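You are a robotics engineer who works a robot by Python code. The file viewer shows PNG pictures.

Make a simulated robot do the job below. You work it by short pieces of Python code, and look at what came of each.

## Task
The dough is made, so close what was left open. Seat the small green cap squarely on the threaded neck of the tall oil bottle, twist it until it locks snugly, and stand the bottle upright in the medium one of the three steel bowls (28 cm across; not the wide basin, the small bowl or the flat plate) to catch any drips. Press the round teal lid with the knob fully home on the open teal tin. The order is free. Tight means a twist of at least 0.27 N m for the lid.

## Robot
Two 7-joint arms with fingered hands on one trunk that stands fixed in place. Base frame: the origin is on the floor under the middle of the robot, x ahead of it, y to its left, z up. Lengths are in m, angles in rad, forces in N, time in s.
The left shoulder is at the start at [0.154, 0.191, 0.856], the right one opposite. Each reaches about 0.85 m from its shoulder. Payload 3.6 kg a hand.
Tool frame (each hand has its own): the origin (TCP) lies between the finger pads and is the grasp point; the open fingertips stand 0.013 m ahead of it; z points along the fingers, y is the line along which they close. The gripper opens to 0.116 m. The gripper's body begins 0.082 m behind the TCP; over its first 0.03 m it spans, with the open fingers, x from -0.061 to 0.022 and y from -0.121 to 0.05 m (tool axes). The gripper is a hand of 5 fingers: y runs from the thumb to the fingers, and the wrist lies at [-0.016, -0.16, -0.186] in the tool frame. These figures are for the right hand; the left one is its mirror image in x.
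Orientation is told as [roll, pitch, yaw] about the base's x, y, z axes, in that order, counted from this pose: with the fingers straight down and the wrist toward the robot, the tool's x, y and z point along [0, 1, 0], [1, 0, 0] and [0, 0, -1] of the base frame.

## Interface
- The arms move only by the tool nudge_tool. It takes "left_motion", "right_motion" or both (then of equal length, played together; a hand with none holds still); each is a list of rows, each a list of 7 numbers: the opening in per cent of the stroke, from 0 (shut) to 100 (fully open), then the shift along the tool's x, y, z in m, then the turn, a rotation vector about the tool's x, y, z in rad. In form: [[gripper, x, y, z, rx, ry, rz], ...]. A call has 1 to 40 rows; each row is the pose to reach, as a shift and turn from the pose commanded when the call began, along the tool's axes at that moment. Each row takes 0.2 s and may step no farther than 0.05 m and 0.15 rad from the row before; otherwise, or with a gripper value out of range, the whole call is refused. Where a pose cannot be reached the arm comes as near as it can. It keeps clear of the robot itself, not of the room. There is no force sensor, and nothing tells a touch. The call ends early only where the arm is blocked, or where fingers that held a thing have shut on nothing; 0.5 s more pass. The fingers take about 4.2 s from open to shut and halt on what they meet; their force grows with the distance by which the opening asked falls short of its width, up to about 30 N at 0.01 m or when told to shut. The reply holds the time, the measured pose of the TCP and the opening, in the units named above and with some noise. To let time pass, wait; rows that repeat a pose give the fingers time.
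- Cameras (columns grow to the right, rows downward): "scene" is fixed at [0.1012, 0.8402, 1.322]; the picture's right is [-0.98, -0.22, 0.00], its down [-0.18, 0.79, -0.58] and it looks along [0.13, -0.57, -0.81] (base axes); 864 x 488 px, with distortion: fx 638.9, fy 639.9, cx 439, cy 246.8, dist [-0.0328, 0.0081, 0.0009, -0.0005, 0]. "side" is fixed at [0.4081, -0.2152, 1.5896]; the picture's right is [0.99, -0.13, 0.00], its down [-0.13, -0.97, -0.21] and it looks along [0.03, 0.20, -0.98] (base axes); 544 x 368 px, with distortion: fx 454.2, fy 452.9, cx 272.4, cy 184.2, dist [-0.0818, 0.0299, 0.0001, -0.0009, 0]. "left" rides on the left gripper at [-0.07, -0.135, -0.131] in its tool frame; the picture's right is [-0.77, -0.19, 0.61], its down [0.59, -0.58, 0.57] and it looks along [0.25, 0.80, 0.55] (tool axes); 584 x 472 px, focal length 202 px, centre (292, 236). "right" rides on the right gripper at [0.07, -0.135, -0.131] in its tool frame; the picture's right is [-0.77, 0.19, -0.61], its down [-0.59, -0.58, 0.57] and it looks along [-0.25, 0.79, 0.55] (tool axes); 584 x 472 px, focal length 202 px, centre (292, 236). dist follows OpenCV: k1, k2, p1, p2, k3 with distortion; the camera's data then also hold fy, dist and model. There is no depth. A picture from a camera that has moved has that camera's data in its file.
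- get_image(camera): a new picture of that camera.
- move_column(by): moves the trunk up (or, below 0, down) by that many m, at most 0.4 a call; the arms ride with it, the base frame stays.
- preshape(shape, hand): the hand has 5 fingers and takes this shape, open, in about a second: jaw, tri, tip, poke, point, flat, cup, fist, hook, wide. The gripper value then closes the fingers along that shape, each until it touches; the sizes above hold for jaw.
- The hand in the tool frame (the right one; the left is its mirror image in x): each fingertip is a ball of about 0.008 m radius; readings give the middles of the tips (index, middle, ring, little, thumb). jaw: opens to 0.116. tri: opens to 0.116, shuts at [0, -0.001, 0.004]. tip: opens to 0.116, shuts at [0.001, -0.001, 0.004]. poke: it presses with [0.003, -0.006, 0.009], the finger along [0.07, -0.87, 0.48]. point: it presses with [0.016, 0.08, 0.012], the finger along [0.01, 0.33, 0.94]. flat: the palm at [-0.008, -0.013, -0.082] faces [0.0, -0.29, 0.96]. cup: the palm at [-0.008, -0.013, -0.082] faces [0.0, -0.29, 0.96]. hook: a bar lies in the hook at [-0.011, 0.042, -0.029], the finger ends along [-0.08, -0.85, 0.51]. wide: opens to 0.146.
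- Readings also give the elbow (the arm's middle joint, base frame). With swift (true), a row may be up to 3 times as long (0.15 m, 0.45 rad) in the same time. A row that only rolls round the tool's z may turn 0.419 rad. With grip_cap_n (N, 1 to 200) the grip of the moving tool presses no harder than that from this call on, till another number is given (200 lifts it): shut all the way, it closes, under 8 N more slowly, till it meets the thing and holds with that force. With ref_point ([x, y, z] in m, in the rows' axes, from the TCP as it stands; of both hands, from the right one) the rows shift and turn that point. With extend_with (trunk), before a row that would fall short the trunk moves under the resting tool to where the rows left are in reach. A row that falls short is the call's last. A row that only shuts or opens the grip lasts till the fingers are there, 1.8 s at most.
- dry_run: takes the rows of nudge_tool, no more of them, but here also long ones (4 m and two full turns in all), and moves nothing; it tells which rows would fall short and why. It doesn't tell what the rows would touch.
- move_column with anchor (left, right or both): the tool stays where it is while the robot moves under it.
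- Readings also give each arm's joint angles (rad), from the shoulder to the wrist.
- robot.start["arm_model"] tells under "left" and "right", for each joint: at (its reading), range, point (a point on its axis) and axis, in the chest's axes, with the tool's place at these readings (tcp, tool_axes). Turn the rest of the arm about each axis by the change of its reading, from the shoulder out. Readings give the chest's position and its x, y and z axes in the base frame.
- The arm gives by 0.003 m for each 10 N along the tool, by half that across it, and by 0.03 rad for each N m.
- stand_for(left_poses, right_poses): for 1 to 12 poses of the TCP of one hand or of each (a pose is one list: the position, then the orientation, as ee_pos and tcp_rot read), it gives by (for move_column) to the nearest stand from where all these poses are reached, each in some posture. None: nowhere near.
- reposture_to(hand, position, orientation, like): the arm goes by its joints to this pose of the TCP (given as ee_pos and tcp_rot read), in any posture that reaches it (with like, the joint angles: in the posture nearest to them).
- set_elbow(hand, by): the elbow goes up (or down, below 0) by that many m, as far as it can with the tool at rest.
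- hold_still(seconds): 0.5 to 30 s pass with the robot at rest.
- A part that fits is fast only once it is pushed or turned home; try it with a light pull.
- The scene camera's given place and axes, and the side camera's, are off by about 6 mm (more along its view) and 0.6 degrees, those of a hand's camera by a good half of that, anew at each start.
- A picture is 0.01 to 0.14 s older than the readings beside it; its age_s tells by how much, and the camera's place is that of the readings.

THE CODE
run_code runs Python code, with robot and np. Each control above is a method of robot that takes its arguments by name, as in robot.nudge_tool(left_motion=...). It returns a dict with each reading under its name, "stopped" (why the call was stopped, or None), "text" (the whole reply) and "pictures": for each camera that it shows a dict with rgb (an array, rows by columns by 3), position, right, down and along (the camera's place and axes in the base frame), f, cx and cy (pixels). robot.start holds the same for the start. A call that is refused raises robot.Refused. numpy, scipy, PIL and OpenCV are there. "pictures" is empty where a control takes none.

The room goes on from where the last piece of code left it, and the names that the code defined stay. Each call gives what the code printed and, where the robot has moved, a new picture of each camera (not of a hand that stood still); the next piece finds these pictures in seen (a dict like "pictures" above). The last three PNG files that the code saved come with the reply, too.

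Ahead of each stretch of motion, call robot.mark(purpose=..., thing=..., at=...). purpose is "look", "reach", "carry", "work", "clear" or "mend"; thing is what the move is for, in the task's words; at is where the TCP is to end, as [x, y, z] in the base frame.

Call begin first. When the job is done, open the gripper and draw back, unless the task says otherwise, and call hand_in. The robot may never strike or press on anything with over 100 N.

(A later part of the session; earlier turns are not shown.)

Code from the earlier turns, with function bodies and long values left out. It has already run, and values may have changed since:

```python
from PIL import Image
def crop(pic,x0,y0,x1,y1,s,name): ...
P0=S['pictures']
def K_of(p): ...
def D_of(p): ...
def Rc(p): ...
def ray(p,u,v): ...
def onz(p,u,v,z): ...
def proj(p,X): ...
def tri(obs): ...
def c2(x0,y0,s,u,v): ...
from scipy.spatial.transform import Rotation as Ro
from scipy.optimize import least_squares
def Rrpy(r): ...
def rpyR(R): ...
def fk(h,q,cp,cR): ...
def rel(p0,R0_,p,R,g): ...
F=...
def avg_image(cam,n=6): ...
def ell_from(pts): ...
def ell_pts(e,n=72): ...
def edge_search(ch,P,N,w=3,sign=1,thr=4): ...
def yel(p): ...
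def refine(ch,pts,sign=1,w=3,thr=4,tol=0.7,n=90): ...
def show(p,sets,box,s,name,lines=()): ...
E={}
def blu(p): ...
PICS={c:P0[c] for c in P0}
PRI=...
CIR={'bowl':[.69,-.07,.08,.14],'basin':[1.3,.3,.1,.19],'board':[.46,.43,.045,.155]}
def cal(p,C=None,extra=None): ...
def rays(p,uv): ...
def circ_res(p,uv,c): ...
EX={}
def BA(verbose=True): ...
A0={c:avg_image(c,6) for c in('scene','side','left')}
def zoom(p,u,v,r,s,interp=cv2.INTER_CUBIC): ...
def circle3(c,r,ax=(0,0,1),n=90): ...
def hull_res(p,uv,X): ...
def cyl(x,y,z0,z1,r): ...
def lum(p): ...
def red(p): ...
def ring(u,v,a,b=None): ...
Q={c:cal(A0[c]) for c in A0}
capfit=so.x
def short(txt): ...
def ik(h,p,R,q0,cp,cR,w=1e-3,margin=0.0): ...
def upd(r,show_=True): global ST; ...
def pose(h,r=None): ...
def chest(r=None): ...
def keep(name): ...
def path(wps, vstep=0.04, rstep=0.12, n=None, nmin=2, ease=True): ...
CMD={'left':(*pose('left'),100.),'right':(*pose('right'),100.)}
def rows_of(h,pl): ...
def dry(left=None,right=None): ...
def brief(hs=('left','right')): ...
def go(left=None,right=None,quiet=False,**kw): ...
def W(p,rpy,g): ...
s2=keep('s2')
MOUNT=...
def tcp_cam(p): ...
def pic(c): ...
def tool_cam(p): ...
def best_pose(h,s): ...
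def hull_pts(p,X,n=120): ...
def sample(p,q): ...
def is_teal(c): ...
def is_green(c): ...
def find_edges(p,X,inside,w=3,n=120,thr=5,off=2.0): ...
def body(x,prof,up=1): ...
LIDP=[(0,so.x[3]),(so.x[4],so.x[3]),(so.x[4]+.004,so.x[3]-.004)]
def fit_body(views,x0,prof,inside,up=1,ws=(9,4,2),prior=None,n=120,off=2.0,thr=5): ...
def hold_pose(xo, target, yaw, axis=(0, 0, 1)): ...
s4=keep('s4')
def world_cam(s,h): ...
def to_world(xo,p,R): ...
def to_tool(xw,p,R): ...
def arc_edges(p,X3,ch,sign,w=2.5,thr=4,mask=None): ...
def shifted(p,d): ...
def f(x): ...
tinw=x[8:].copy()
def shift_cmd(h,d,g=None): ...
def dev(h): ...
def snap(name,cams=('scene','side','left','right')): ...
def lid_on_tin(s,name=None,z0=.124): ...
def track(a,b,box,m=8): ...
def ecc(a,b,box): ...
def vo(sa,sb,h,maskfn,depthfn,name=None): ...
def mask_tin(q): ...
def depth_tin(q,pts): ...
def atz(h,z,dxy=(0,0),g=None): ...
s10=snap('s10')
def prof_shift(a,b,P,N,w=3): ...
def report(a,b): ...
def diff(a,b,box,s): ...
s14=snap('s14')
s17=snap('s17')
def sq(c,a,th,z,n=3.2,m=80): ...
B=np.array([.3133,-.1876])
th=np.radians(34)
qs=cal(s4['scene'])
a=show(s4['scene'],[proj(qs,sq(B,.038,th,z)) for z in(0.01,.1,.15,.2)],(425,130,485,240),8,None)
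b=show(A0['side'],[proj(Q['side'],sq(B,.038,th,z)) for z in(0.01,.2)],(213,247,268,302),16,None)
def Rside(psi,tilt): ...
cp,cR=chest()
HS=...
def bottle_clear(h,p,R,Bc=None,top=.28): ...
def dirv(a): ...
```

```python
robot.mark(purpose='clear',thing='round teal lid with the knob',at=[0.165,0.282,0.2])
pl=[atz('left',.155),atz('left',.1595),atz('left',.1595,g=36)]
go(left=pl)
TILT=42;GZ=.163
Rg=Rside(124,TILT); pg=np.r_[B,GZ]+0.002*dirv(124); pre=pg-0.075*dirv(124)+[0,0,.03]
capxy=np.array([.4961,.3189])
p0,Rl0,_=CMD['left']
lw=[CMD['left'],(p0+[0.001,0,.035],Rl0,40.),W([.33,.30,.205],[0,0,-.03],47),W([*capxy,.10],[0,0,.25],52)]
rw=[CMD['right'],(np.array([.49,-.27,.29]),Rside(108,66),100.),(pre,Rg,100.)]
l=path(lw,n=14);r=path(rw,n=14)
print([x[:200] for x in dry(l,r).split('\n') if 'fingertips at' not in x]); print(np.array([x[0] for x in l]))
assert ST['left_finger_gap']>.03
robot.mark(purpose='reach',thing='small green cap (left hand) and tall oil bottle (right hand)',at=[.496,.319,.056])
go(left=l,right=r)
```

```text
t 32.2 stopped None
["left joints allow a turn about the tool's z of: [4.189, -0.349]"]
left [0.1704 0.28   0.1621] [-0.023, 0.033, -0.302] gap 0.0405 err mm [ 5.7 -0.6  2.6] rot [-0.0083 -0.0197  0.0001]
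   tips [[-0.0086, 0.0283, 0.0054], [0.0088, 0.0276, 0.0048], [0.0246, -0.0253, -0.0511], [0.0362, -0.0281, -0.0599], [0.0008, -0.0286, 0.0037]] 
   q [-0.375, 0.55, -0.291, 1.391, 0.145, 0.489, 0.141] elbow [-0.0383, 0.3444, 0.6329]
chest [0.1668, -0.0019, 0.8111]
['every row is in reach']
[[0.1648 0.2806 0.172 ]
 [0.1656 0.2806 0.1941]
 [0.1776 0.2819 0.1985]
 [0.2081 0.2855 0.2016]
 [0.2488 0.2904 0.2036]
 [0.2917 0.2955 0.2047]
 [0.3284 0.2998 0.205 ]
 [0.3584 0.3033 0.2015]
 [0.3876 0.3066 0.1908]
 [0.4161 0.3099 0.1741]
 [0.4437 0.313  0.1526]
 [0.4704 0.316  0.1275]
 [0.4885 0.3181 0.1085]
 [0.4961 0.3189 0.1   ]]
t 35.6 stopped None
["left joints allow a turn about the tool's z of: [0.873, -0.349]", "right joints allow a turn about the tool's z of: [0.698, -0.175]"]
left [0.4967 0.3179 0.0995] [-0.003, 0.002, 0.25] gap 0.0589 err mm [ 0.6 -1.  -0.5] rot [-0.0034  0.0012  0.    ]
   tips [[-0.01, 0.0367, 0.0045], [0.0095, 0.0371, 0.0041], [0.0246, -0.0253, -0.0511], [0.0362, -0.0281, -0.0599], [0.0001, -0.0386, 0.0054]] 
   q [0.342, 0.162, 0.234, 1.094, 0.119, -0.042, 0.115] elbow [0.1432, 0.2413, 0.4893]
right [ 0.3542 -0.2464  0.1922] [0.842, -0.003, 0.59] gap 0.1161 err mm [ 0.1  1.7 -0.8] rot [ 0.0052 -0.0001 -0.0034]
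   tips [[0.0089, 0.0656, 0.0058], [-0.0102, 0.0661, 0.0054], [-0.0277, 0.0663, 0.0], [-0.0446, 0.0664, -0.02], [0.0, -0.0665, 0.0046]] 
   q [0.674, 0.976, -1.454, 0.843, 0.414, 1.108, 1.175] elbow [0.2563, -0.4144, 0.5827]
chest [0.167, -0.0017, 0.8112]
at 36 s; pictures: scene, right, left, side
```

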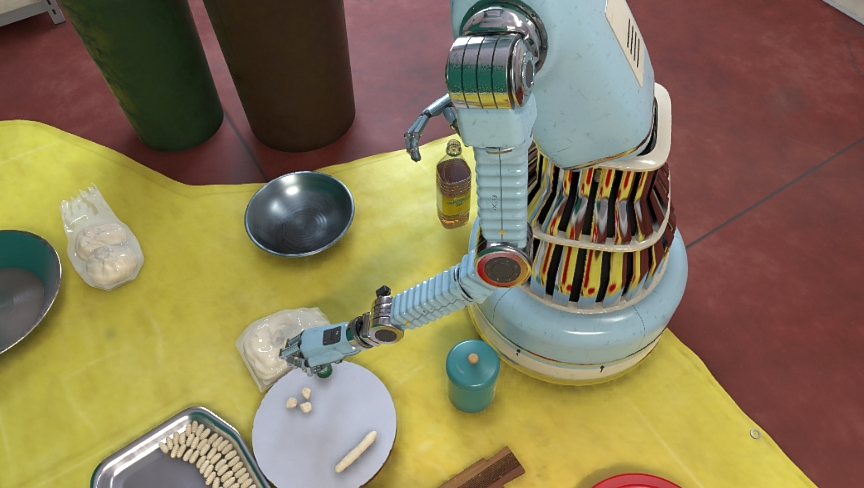

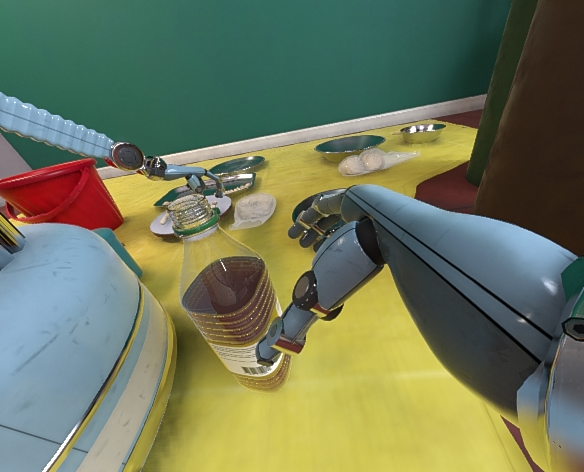

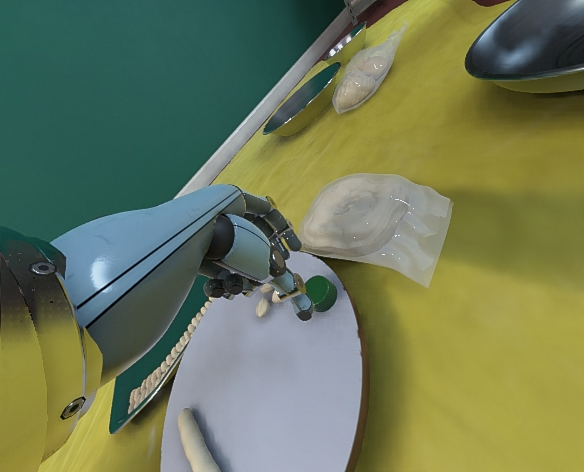

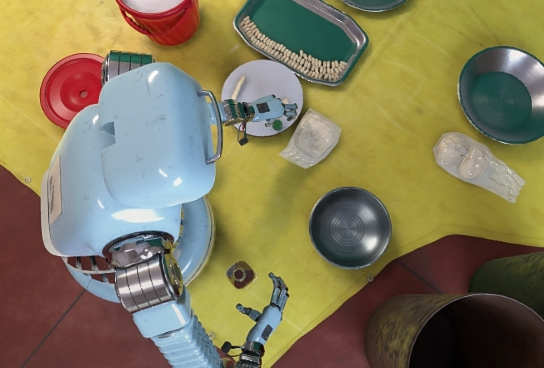

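```python
s18=keep('s18'); a18=avg_image('scene',6); qs=cal(a18)
print('tin foot',ecc(P0['scene'],s18['scene'],(448,395,504,420)))
kn=refine(red(a18),ring(474,357.5,5.4),sign=-1,w=2,n=30); ke=ell_from(kn); print(ke)
x=np.array([.175,.279,.12,0,0])
for w in(4,2,1.5):
    T=cyl(x[0],x[1],tinw[4],tinw[2],tinw[3]); L=body(x,LIDP)
    P_,N_=hull_pts(qs,T,100); m=(P_[:,1]>388); silS=edge_search(yel(qs),P_[m],N_[m],w,1,3)
    P_,N_=hull_pts(qs,L,100); m=(P_[:,1]<372); lS=edge_search(lum(qs),P_[m],N_[m],w,1,5)
    KP=[(.0814-.0424,.01),(.0845-.0424,.01)]
    def f(x): return np.concatenate([hull_res(qs,silS,cyl(x[0],x[1],tinw[4],tinw[2],tinw[3])),hull_res(qs,lS,body(x,LIDP)),hull_res(qs,kn,body(x,KP))])
    so=least_squares(f,x,x_scale=.01,loss='soft_l1',f_scale=.3); x=so.x
print(x,np.median(abs(so.fun)),np.sqrt(np.diag(np.linalg.inv(so.jac.T@so.jac)))*.3); lid_final=x
Image.fromarray(np.hstack([show(qs,[proj(qs,body(x,LIDP))[::2],proj(qs,cyl(x[0],x[1],tinw[4],tinw[4],tinw[3]))[::2]],(435,330,510,425),8,None),show(qs,[],(435,330,510,425),8,None)])).save('a.png')
qr=world_cam(s18,'right')
Image.fromarray(np.hstack([show(qr,[proj(qr,body(x,LIDP)),proj(qr,cyl(x[0],x[1],tinw[4],tinw[2],tinw[3]))],(85,215,155,285),9,None),show(qr,[],(85,215,155,285),9,None)])).save('b.png')
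Image.fromarray(np.hstack([show(qr,[proj(qr,sq(B,.038,th,z)) for z in(0.01,.183)]+[proj(qr,circle3([*B,.2777],.0155))],(155,180,305,400),4,None),show(qr,[],(155,180,305,400),4,None)])).save('c.png')
```

```text
tin foot [-4.31 -2.14]
((472.8662414550781, 357.9651794433594), (9.684808731079102, 10.191283226013184), 147.8871612548828)
[ 0.1754  0.2797  0.1226  0.0051 -0.0012] 0.1458562739959941 [0.0001 0.0002 0.0006 0.0059 0.0082]
at 36 s; pictures: a.png, b.png, c.png
```

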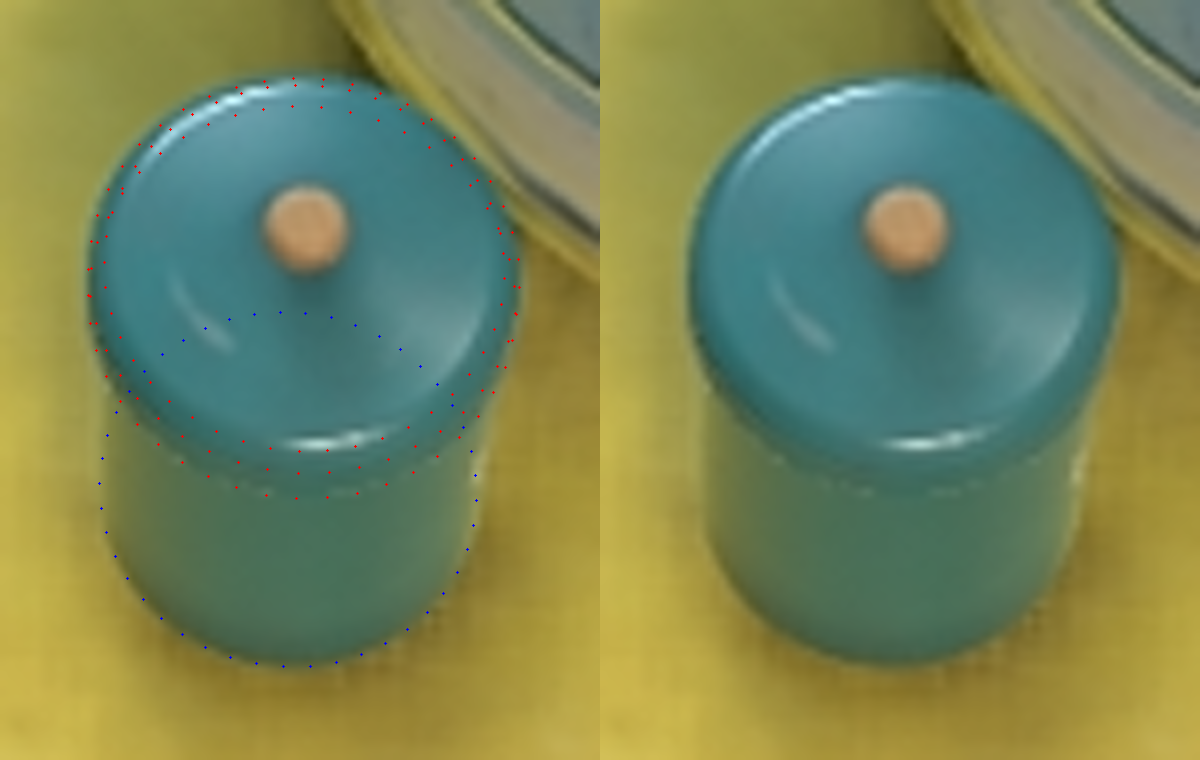

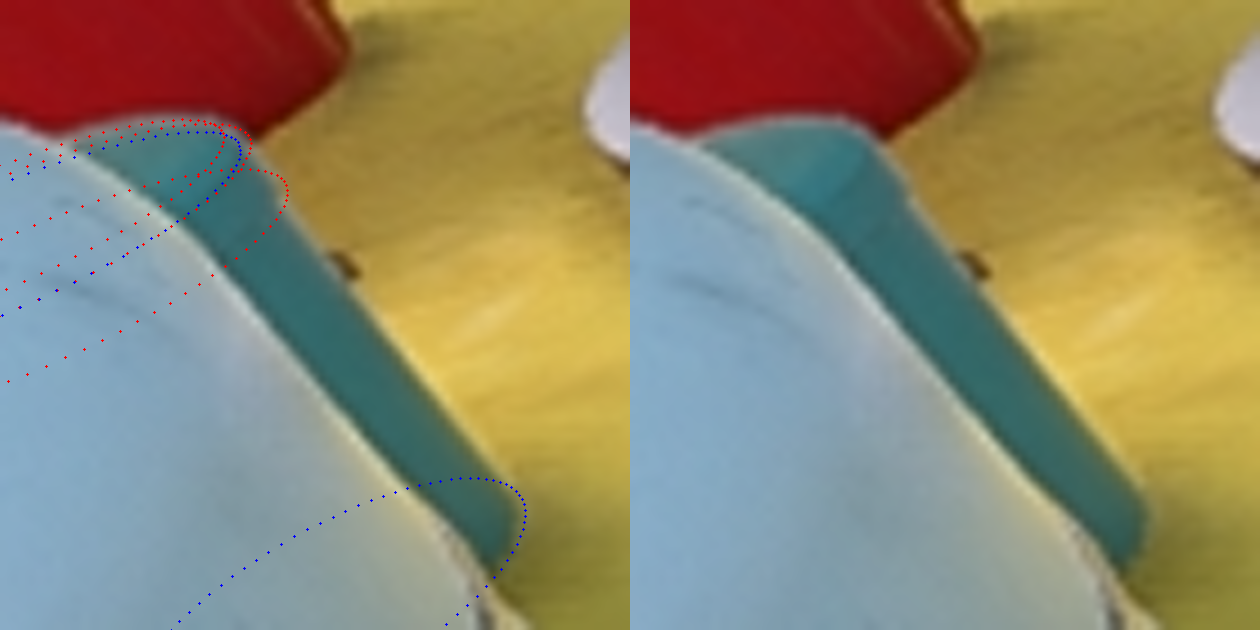

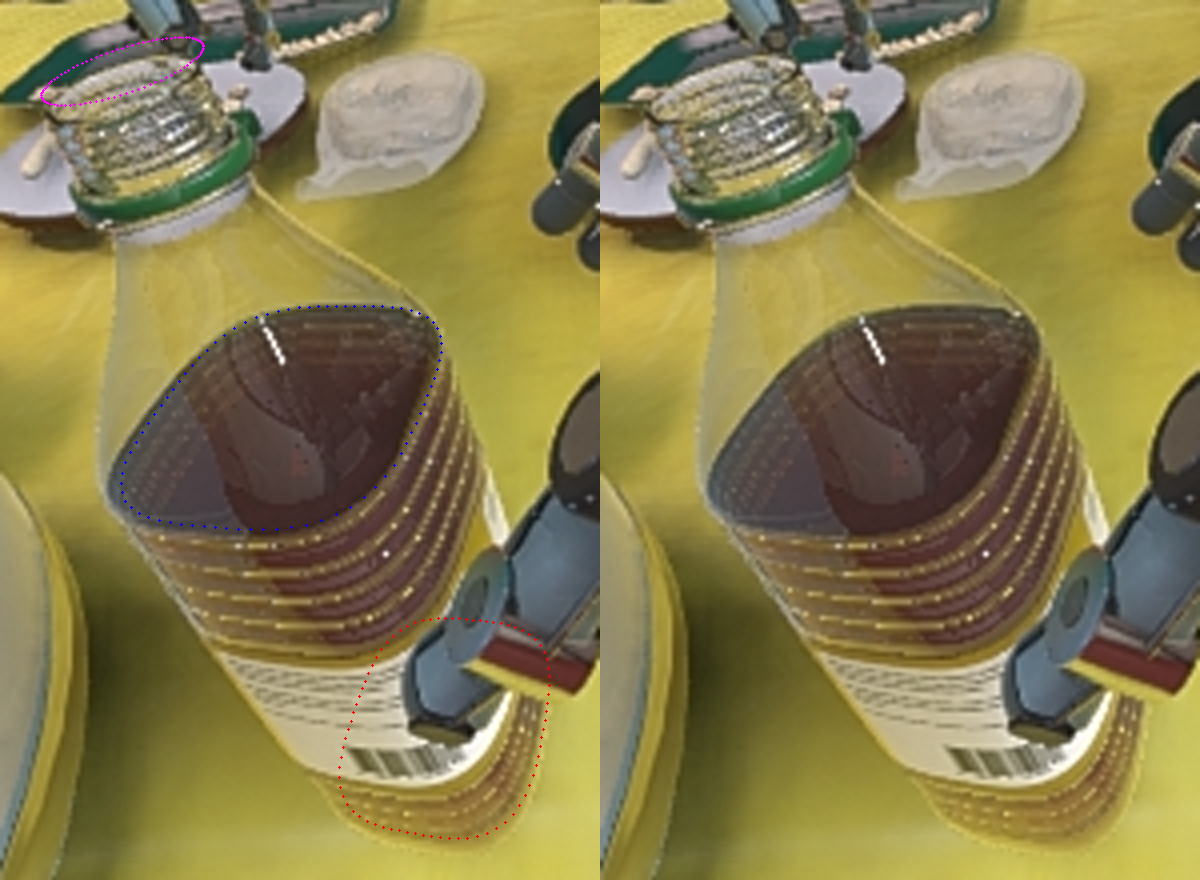

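```python
f0=ecc(s17['scene'],a18,(448,395,504,420)); l0=ecc(s17['scene'],a18,(455,379,498,398))
print('foot',f0,'lid',l0)
d=onz(qs,*(np.array([476,412])+f0),.003)-onz(qs,476,412,.003); X=onz(qs,476,388,.135)
print('tin shift',d,'lid predicted',proj(qs,X+d)[0]-[476,388],'per mm up',proj(qs,X+[0,0,.001])[0]-[476,388])
r18=avg_image('right',5); sd18=avg_image('side',5)
show(r18,[],(160,185,230,245),14,'a.png')
Image.fromarray(np.hstack([show(a18,[],(434,135,474,175),16,None),show(sd18,[],(220,254,260,294),16,None)])).save('b.png')
ql=world_cam(s18,'left')
show(ql,[proj(ql,cyl(*capfit))],(280,260,350,330),12,'c.png');
```

```text
foot [-3.52 -2.35] lid [-3.75 -2.26]
tin shift [ 0.0084 -0.0036  0.    ] lid predicted [-3.8214 -2.4938] per mm up [ 0.0185 -0.2043]
at 36 s; pictures: a.png, b.png, c.png
```

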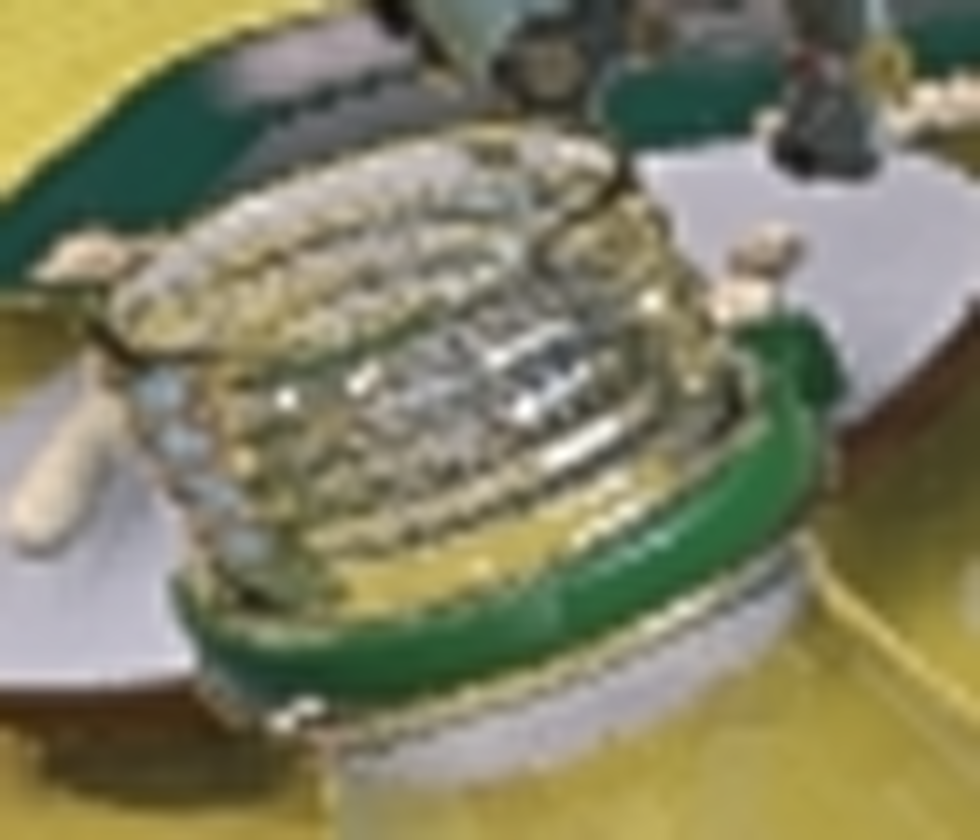

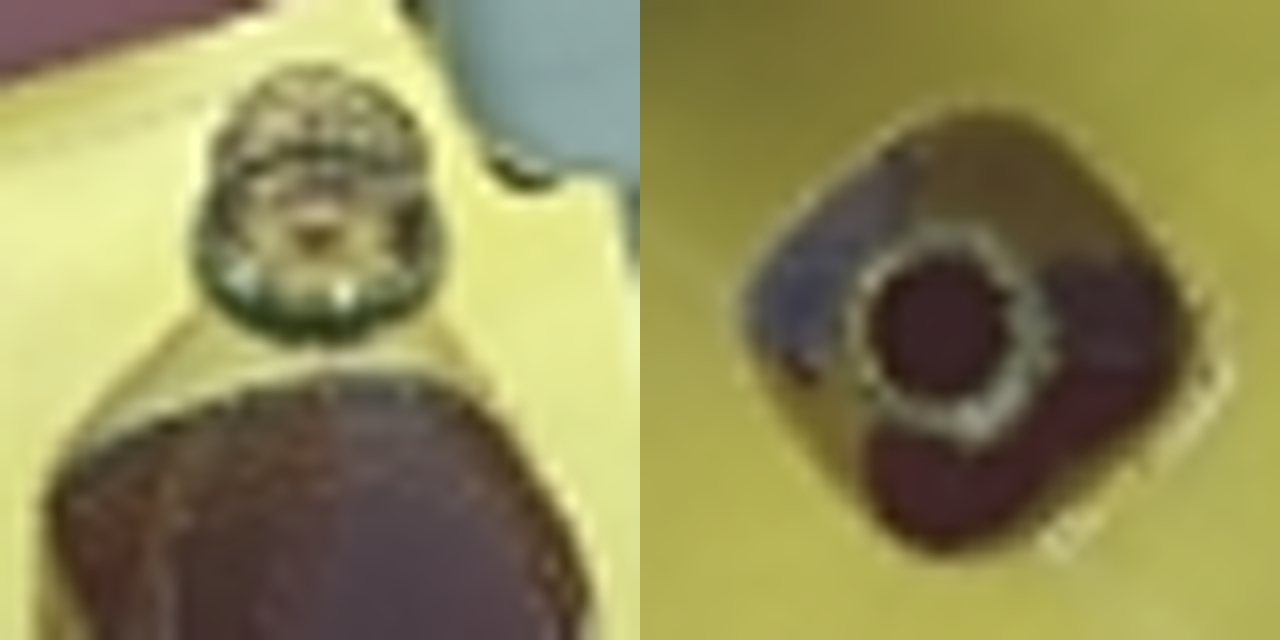

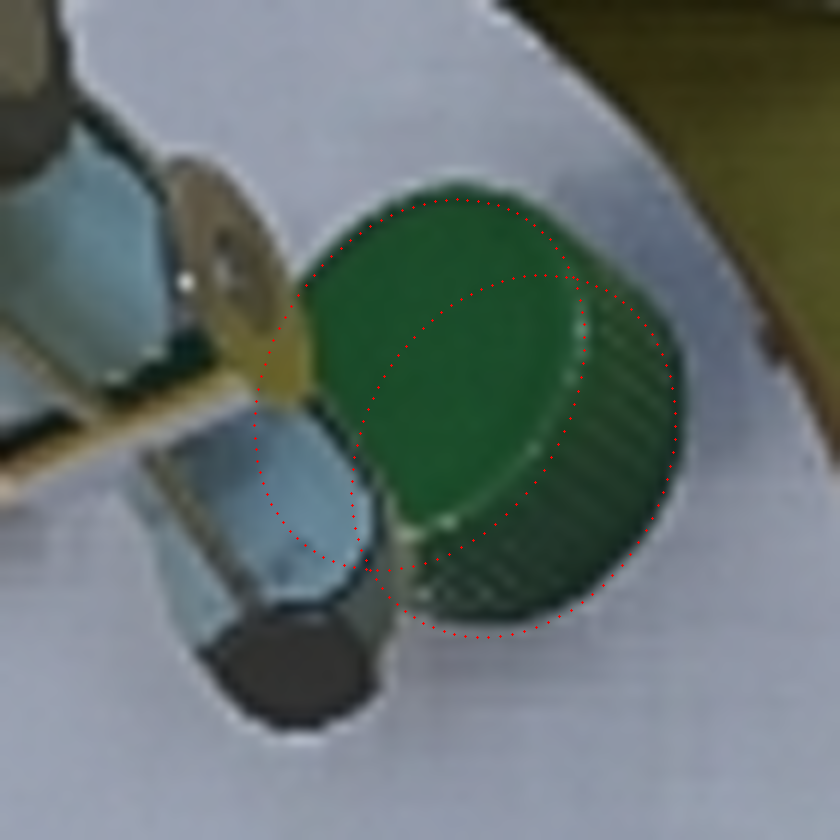

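```python
def raw_cam(s,h,rgb=None):
    p,R,_=best_pose(h,s); t,Rm=MOUNT[h]; q=dict(s[h]); q['position']=p+R@t; q['right'],q['down'],q['along']=(R@Rm).T
    if rgb is not None: q['rgb']=rgb
    return q
PICS['l2']=raw_cam(s2,'left');PICS['l18']=raw_cam(s18,'left');PICS['r18']=raw_cam(s18,'right',r18['rgb']);PICS['l4']=raw_cam(s4,'left')
def auto_circ(k,c,ch,sign,thr,w=3,n=120,mask=None):
    q=cal(PICS[c]); X=circle3(CIR[k][:3],CIR[k][3],n=n); e=arc_edges(q,X,ch(q),sign,w,thr,mask); E[k,c]=e; return e
auto_circ('board','l2',blu,-1,12,mask=lambda P,N:(P[:,1]>320)|(P[:,0]>350))
auto_circ('board','l18',blu,-1,12,mask=lambda P,N:(P[:,1]>320)|(P[:,0]>315))
auto_circ('board','l4',blu,-1,12,mask=lambda P,N:(P[:,1]>305)&(P[:,0]<262))
auto_circ('basin','r18',yel,1,10)
auto_circ('bowl','l4',yel,1,10)
auto_circ('bowl','l2',yel,1,10)
auto_circ('bowl','l18',yel,1,10)
CIR['neck']=[*B,.275,.0145]
E['neck','r18']=np.array([c2(160,185,14,*x) for x in[(98,318),(150,250),(250,195),(380,143),(500,122),(590,135),(632,172),(590,230),(500,290),(370,352),(250,382),(150,368)]])
E['neck','scene']=np.array([c2(434,135,16,*x) for x in[(218,135),(238,95),(275,70),(320,63),(370,75),(408,103),(424,140)]])
CIR['hole']=[*B,.275,.0125]
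F['neckc']=dict(side=c2(220,254,16,936-640,326),r18=tuple(ell_from(E['neck','r18'])[0]),scene=c2(434,135,16,321,137)); del CIR['hole']
F['g2']=dict(side=c2(150,180,4,244,622)); PRI['g2']=([.17,-.41,.002],[9,9,.003])
BA()
```

```text
res spot right [ 0.3447 -0.9378]
  circ bowl scene 90 0.13 0.21
  circ bowl side 79 0.02 0.15
  circ bowl right 89 -0.09 0.26
  circ bowl left 89 0.0 0.27
  circ basin right 90 -0.03 0.18
  circ basin side 65 -0.06 0.15
  circ basin scene 35 0.01 0.21
  circ board scene 68 0.07 0.18
  circ board side 84 -0.03 0.19
  circ board left 81 -0.04 0.21
  circ board l2 73 0.05 0.23
  circ board l18 49 -0.09 0.25
  circ board l4 40 0.0 0.24
  circ basin r18 120 0.11 0.24
  circ bowl l4 86 -0.01 0.26
  circ bowl l2 62 -0.1 0.32
  circ bowl l18 39 -0.06 0.25
  circ neck r18 12 -0.36 0.65
  circ neck scene 7 0.06 0.14
scene [-0.006  -0.0006 -0.0082  0.0062 -0.0078  0.009 ] [0.003  0.0027 0.0025 0.0019 0.0024 0.0016]
side [ 0.0012 -0.0035 -0.003  -0.0027 -0.0017  0.0002] [0.0035 0.0042 0.003  0.0026 0.0024 0.0019]
left [-0.0008  0.0017 -0.0007 -0.0019  0.004  -0.0057] [0.0014 0.0012 0.0012 0.0014 0.0014 0.0017]
right [ 0.0003 -0.0001  0.007  -0.0039 -0.0042 -0.0027] [0.0013 0.0014 0.0016 0.0019 0.0023 0.0017]
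knob [0.4144 0.3641 0.0828] [0.0015 0.0013 0.0026]
cap [0.4955 0.3178 0.0579] [0.0016 0.0014 0.0027]
d1 [0.516  0.3777 0.0456] [0.0017 0.0014 0.0027]
d2 [0.5385 0.4059 0.0459] [0.0017 0.0014 0.0027]
d3 [0.506  0.4078 0.0459] [0.0016 0.0014 0.0027]
bagc [0.4889 0.2193 0.0071] [0.0017 0.0015 0.0029]
bagc2 [0.5731 0.1548 0.0114] [0.0016 0.0014 0.0023]
g1 [ 0.7418 -0.2582  0.0026] [0.0023 0.002  0.0026]
bowlc [ 0.6931 -0.0815  0.002 ] [0.0021 0.0018 0.0024]
spot [1.0352 0.3227 0.0023] [0.0024 0.0018 0.0022]
thumbR [ 0.4842 -0.0966  0.3819] [0.0014 0.0017 0.0016]
thumbL [0.2343 0.309  0.4602] [0.0012 0.0015 0.0018]
idxR [ 0.6179 -0.087   0.3811] [0.0014 0.0016 0.0016]
neckc [ 0.3125 -0.1895  0.2744] [0.0013 0.0019 0.0013]
g2 [ 0.1765 -0.3759  0.002 ] [0.0025 0.0026 0.003 ]
bowl [ 0.6919 -0.0794  0.0617  0.1412] [0.0016 0.0014 0.0015 0.0003]
basin [1.3559 0.3233 0.0688 0.1935] [0.0025 0.0019 0.0019 0.0006]
board [0.4565 0.4356 0.0412 0.1496] [0.0013 0.0011 0.0017 0.0003]
neck [ 0.313  -0.1893  0.2746  0.0153] [0.0012 0.0019 0.0012 0.0003]
at 36 s; pictures: none, as the robot has not moved
```

```python
B=np.array([.3128,-.1894]); NZ=.2745
V={k:cal(PICS[k],None,EX.get(k)) for k in PICS}
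views=[cal(A0['scene']),cal(A0['side']),V['left'],V['l2'],V['l18']]
x=capfit.copy()
for w in(3,1.5):
    Ed=[find_edges(v,cyl(*x),is_green,w,n=n,off=1.5) for v,n in zip(views,(20,12,20,60,80))]
    so=least_squares(lambda x:np.concatenate([hull_res(v,e,cyl(*x)) for v,e in zip(views,Ed) if len(e)]),x,x_scale=.01,loss='cauchy',f_scale=.3); x=so.x
print(x,[len(e) for e in Ed],np.median(abs(so.fun))); capfit2=x
print('extra shift l18',Rc(PICS['l18'])@EX['l18'][:3],EX['l18'][3:],'r18',Rc(PICS['r18'])@EX['r18'][:3],EX['r18'][3:])
for h in('left','right'):
    bp,bR,al=best_pose(h,s18); print(h,(bp-CMD[h][0])*1e3,Ro.from_matrix(bR@CMD[h][1].T).as_rotvec(),'\n',(al-CMD[h][0])*1e3)
show(V['l18'],[Ed[-1],proj(V['l18'],cyl(*x))],(280,260,350,330),10,'a.png')
tq=tool_cam(s18['left']); tips=np.array(ST['left_fingertips'])
def ball(c,r,q): return proj(q,circle3(c,r,np.array(c)-q['position'],30))
show(tq,[ball(t,.008,tq) for t in tips],(250,210,350,330),8,'b.png')
qr=V['r18']; qd=cal(sd18)
Image.fromarray(np.hstack([show(qr,[proj(qr,sq(B,.039,th,z)) for z in(0.01,.183)],(155,180,305,400),4,None),show(qd,[proj(qd,sq(B,.039,th,z)) for z in(0.01,.183)],(213,247,268,302),16,None)])).save('c.png')
```

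```text
[0.4962 0.3184 0.0402 0.0574 0.0175] [20, 12, 20, 54, 57] 0.1326528904898524
extra shift l18 [-0.      0.0002 -0.0003] [-0.0007  0.001   0.0002] r18 [0.0002 0.     0.0001] [ 0.0005  0.0002 -0.0002]
left [ 0.6334 -0.717  -1.7209] [-0.0034  0.0019  0.    ] 
 [[ 0.6    -1.     -0.5   ]
 [ 0.4278 -0.9292 -3.2   ]
 [ 0.8723 -0.2218 -1.4627]]
right [-0.1683  0.5254 -1.0448] [ 0.0053 -0.0003 -0.0041] 
 [[ 0.0789  1.7197 -0.8   ]
 [-0.2143 -0.4662 -2.2271]
 [-0.3694  0.3226 -0.1073]]
at 36 s; pictures: a.png, b.png, c.png
```

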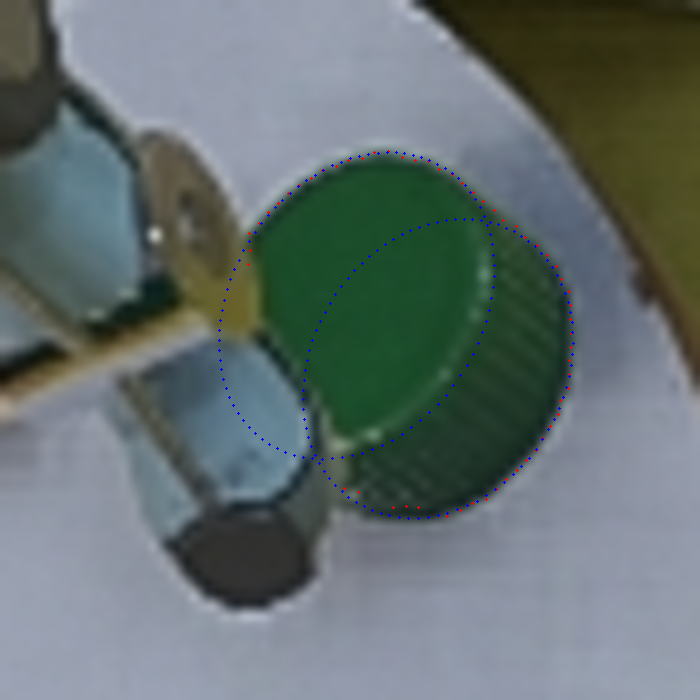

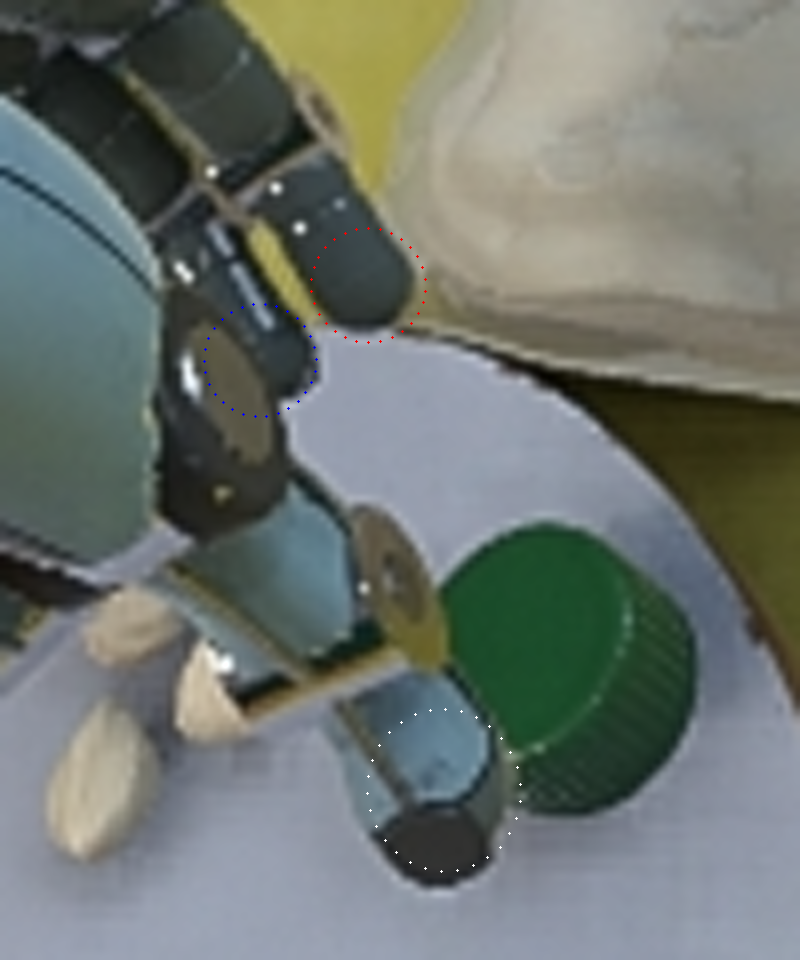

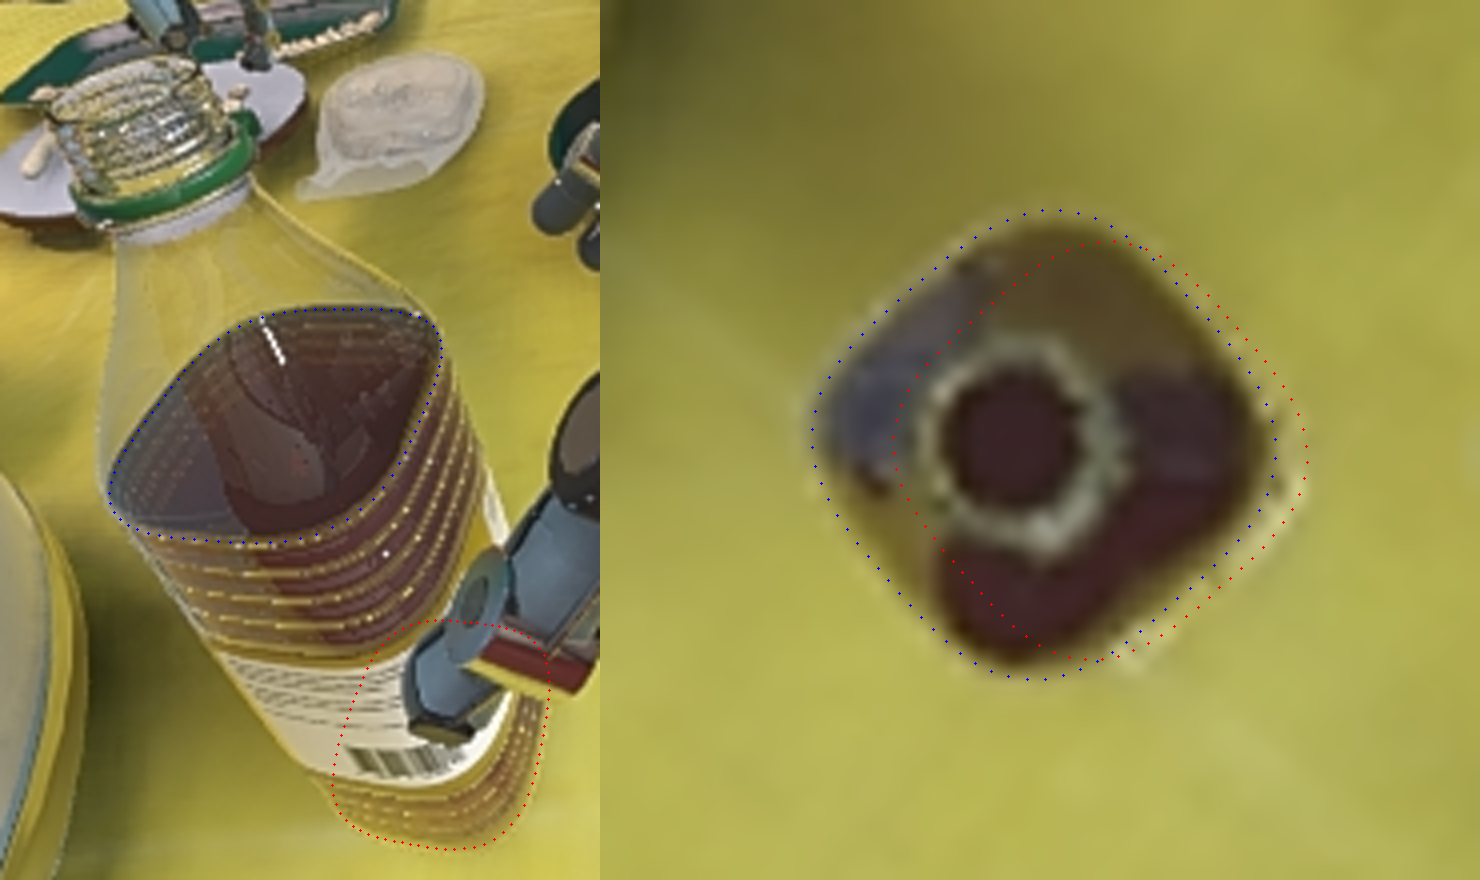

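```python
CAPP=[(0,.0175),(.0171,.0175)]
pg=np.r_[B,GZ]+np.array([0,-.0005,.001])
l=path([CMD['left'],W([.4952,.3189,.0570],[0,0,.25],44)],n=6)
r=path([CMD['right'],(pg,Rg,100.)],n=6)
r=[(p,R,g) for (p,R,_),g in zip(r,(100,100,97,93,89,85))]
l+=[(l[-1][0],l[-1][1],15.)]; r+=[(pg,Rg,54.)]
print([x[:200] for x in dry(l,r).split('\n') if 'fingertips at' not in x])
go(left=l,right=r)
```

```text
['every row is in reach']
t 39.2 stopped None
["left joints allow a turn about the tool's z of: [0.524, -1.047]", "right joints allow a turn about the tool's z of: [0.698, -0.175]"]
left [0.4962 0.3189 0.0571] [-0.003, -0.002, 0.249] gap 0.0265 err mm [1.  0.  0.1] rot [-0.0024 -0.0027 -0.001 ]
   tips [[-0.0108, 0.0227, 0.0046], [0.0098, 0.0227, 0.005], [0.0259, -0.0268, -0.0638], [0.0372, -0.0272, -0.0709], [0.0014, -0.0214, 0.004]] 
   q [0.485, 0.199, 0.215, 0.73, 0.127, 0.178, 0.131] elbow [0.1923, 0.2458, 0.4851]
right [ 0.3117 -0.1883  0.1632] [0.843, -0.013, 0.589] gap 0.0886 err mm [-1.1  1.6 -0.8] rot [ 0.0116 -0.0079 -0.0044]
   tips [[0.009, 0.0476, 0.0046], [-0.0092, 0.0482, 0.0047], [-0.027, 0.0476, 0.0001], [-0.0447, 0.0464, -0.0169], [-0.0004, -0.0475, 0.0062]] 
   q [0.602, 0.867, -1.417, 0.881, 0.424, 1.011, 1.051] elbow [0.234, -0.3946, 0.5592]
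chest [0.1666, -0.0017, 0.8114]
at 39 s; pictures: scene, right, left, side
```

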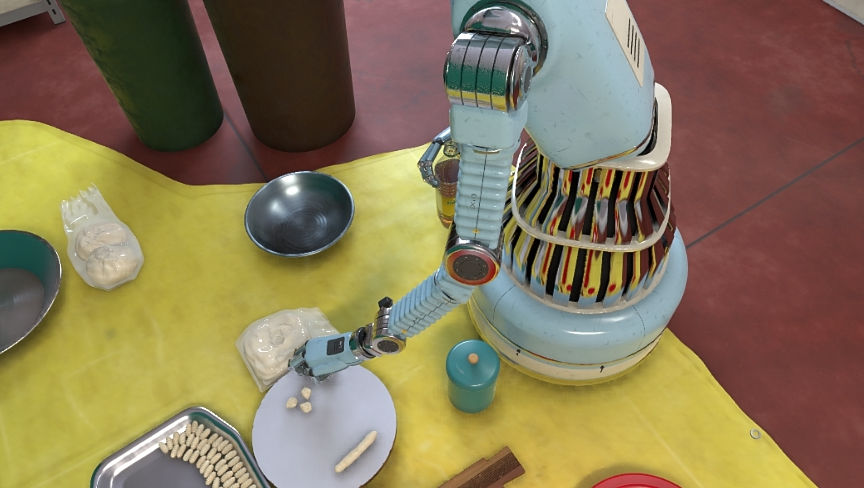

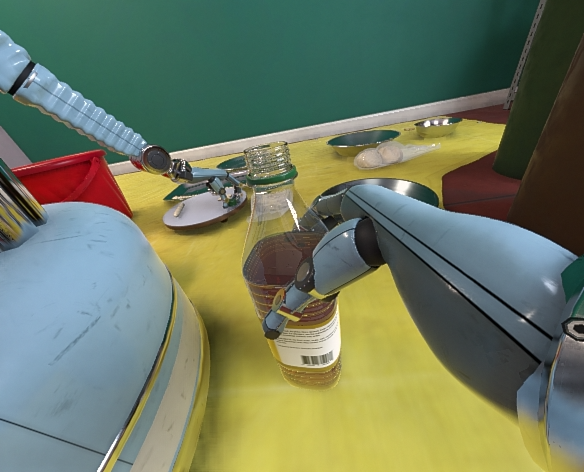

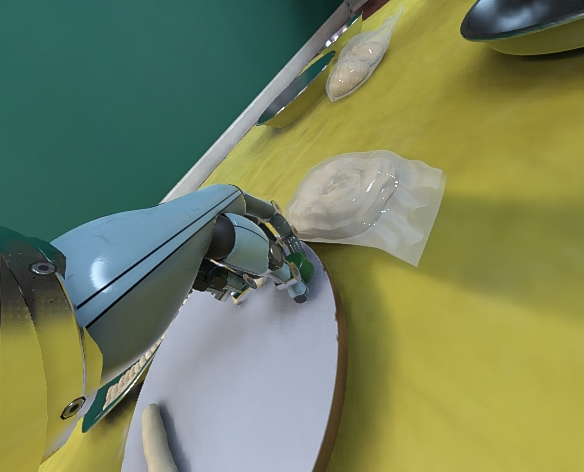

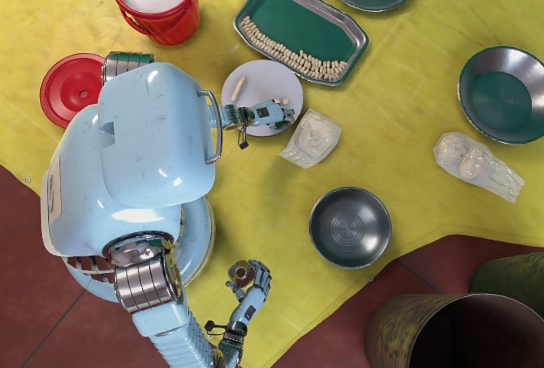

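```python
s19=keep('s19'); l19=avg_image('left',5); r19=avg_image('right',5)
ql=world_cam(s19,'left'); ql['rgb']=l19['rgb']
def bright(p,g=0.6): r=dict(p); r['rgb']=(255*(p['rgb']/255.)**g).astype(np.uint8); return r
Image.fromarray(np.hstack([show(bright(ql),[proj(ql,cyl(*capfit2))],(265,235,325,310),12,None),show(bright(ql),[],(265,235,325,310),12,None)])).save('a.png')
qr=world_cam(s19,'right'); qr['rgb']=r19['rgb']
Image.fromarray(np.hstack([show(qr,[proj(qr,sq(B,.039,th,z)) for z in(0.01,.183)]+[proj(qr,circle3([*B,NZ],.015))],(215,130,365,400),4,None),show(qr,[],(215,130,365,400),4,None)])).save('b.png')
Image.fromarray(np.hstack([show(sd18,[],(215,249,275,309),11,None),show(s19['side'],[],(215,249,275,309),11,None)])).save('c.png')
dev('left');dev('right')
```

```text
left dev mm ee [1.  0.  0.1] fk [ 0.2 -0.7 -1.8] cam [ 0.8  0.5 -0.5] 
   rot mrad ee [-2.4 -2.7 -1. ] [-2.8  0.5 -0.9] [-3.6  0.6  0.6]
right dev mm ee [-1.1  1.6 -0.8] fk [-0.1  0.6 -1.9] cam [-0.2  0.7 -0.6] 
   rot mrad ee [11.6 -7.9 -4.4] [11.1 -6.5 -4.5] [ 8.7 -9.2 -5. ]
at 39 s; pictures: a.png, b.png, c.png
```

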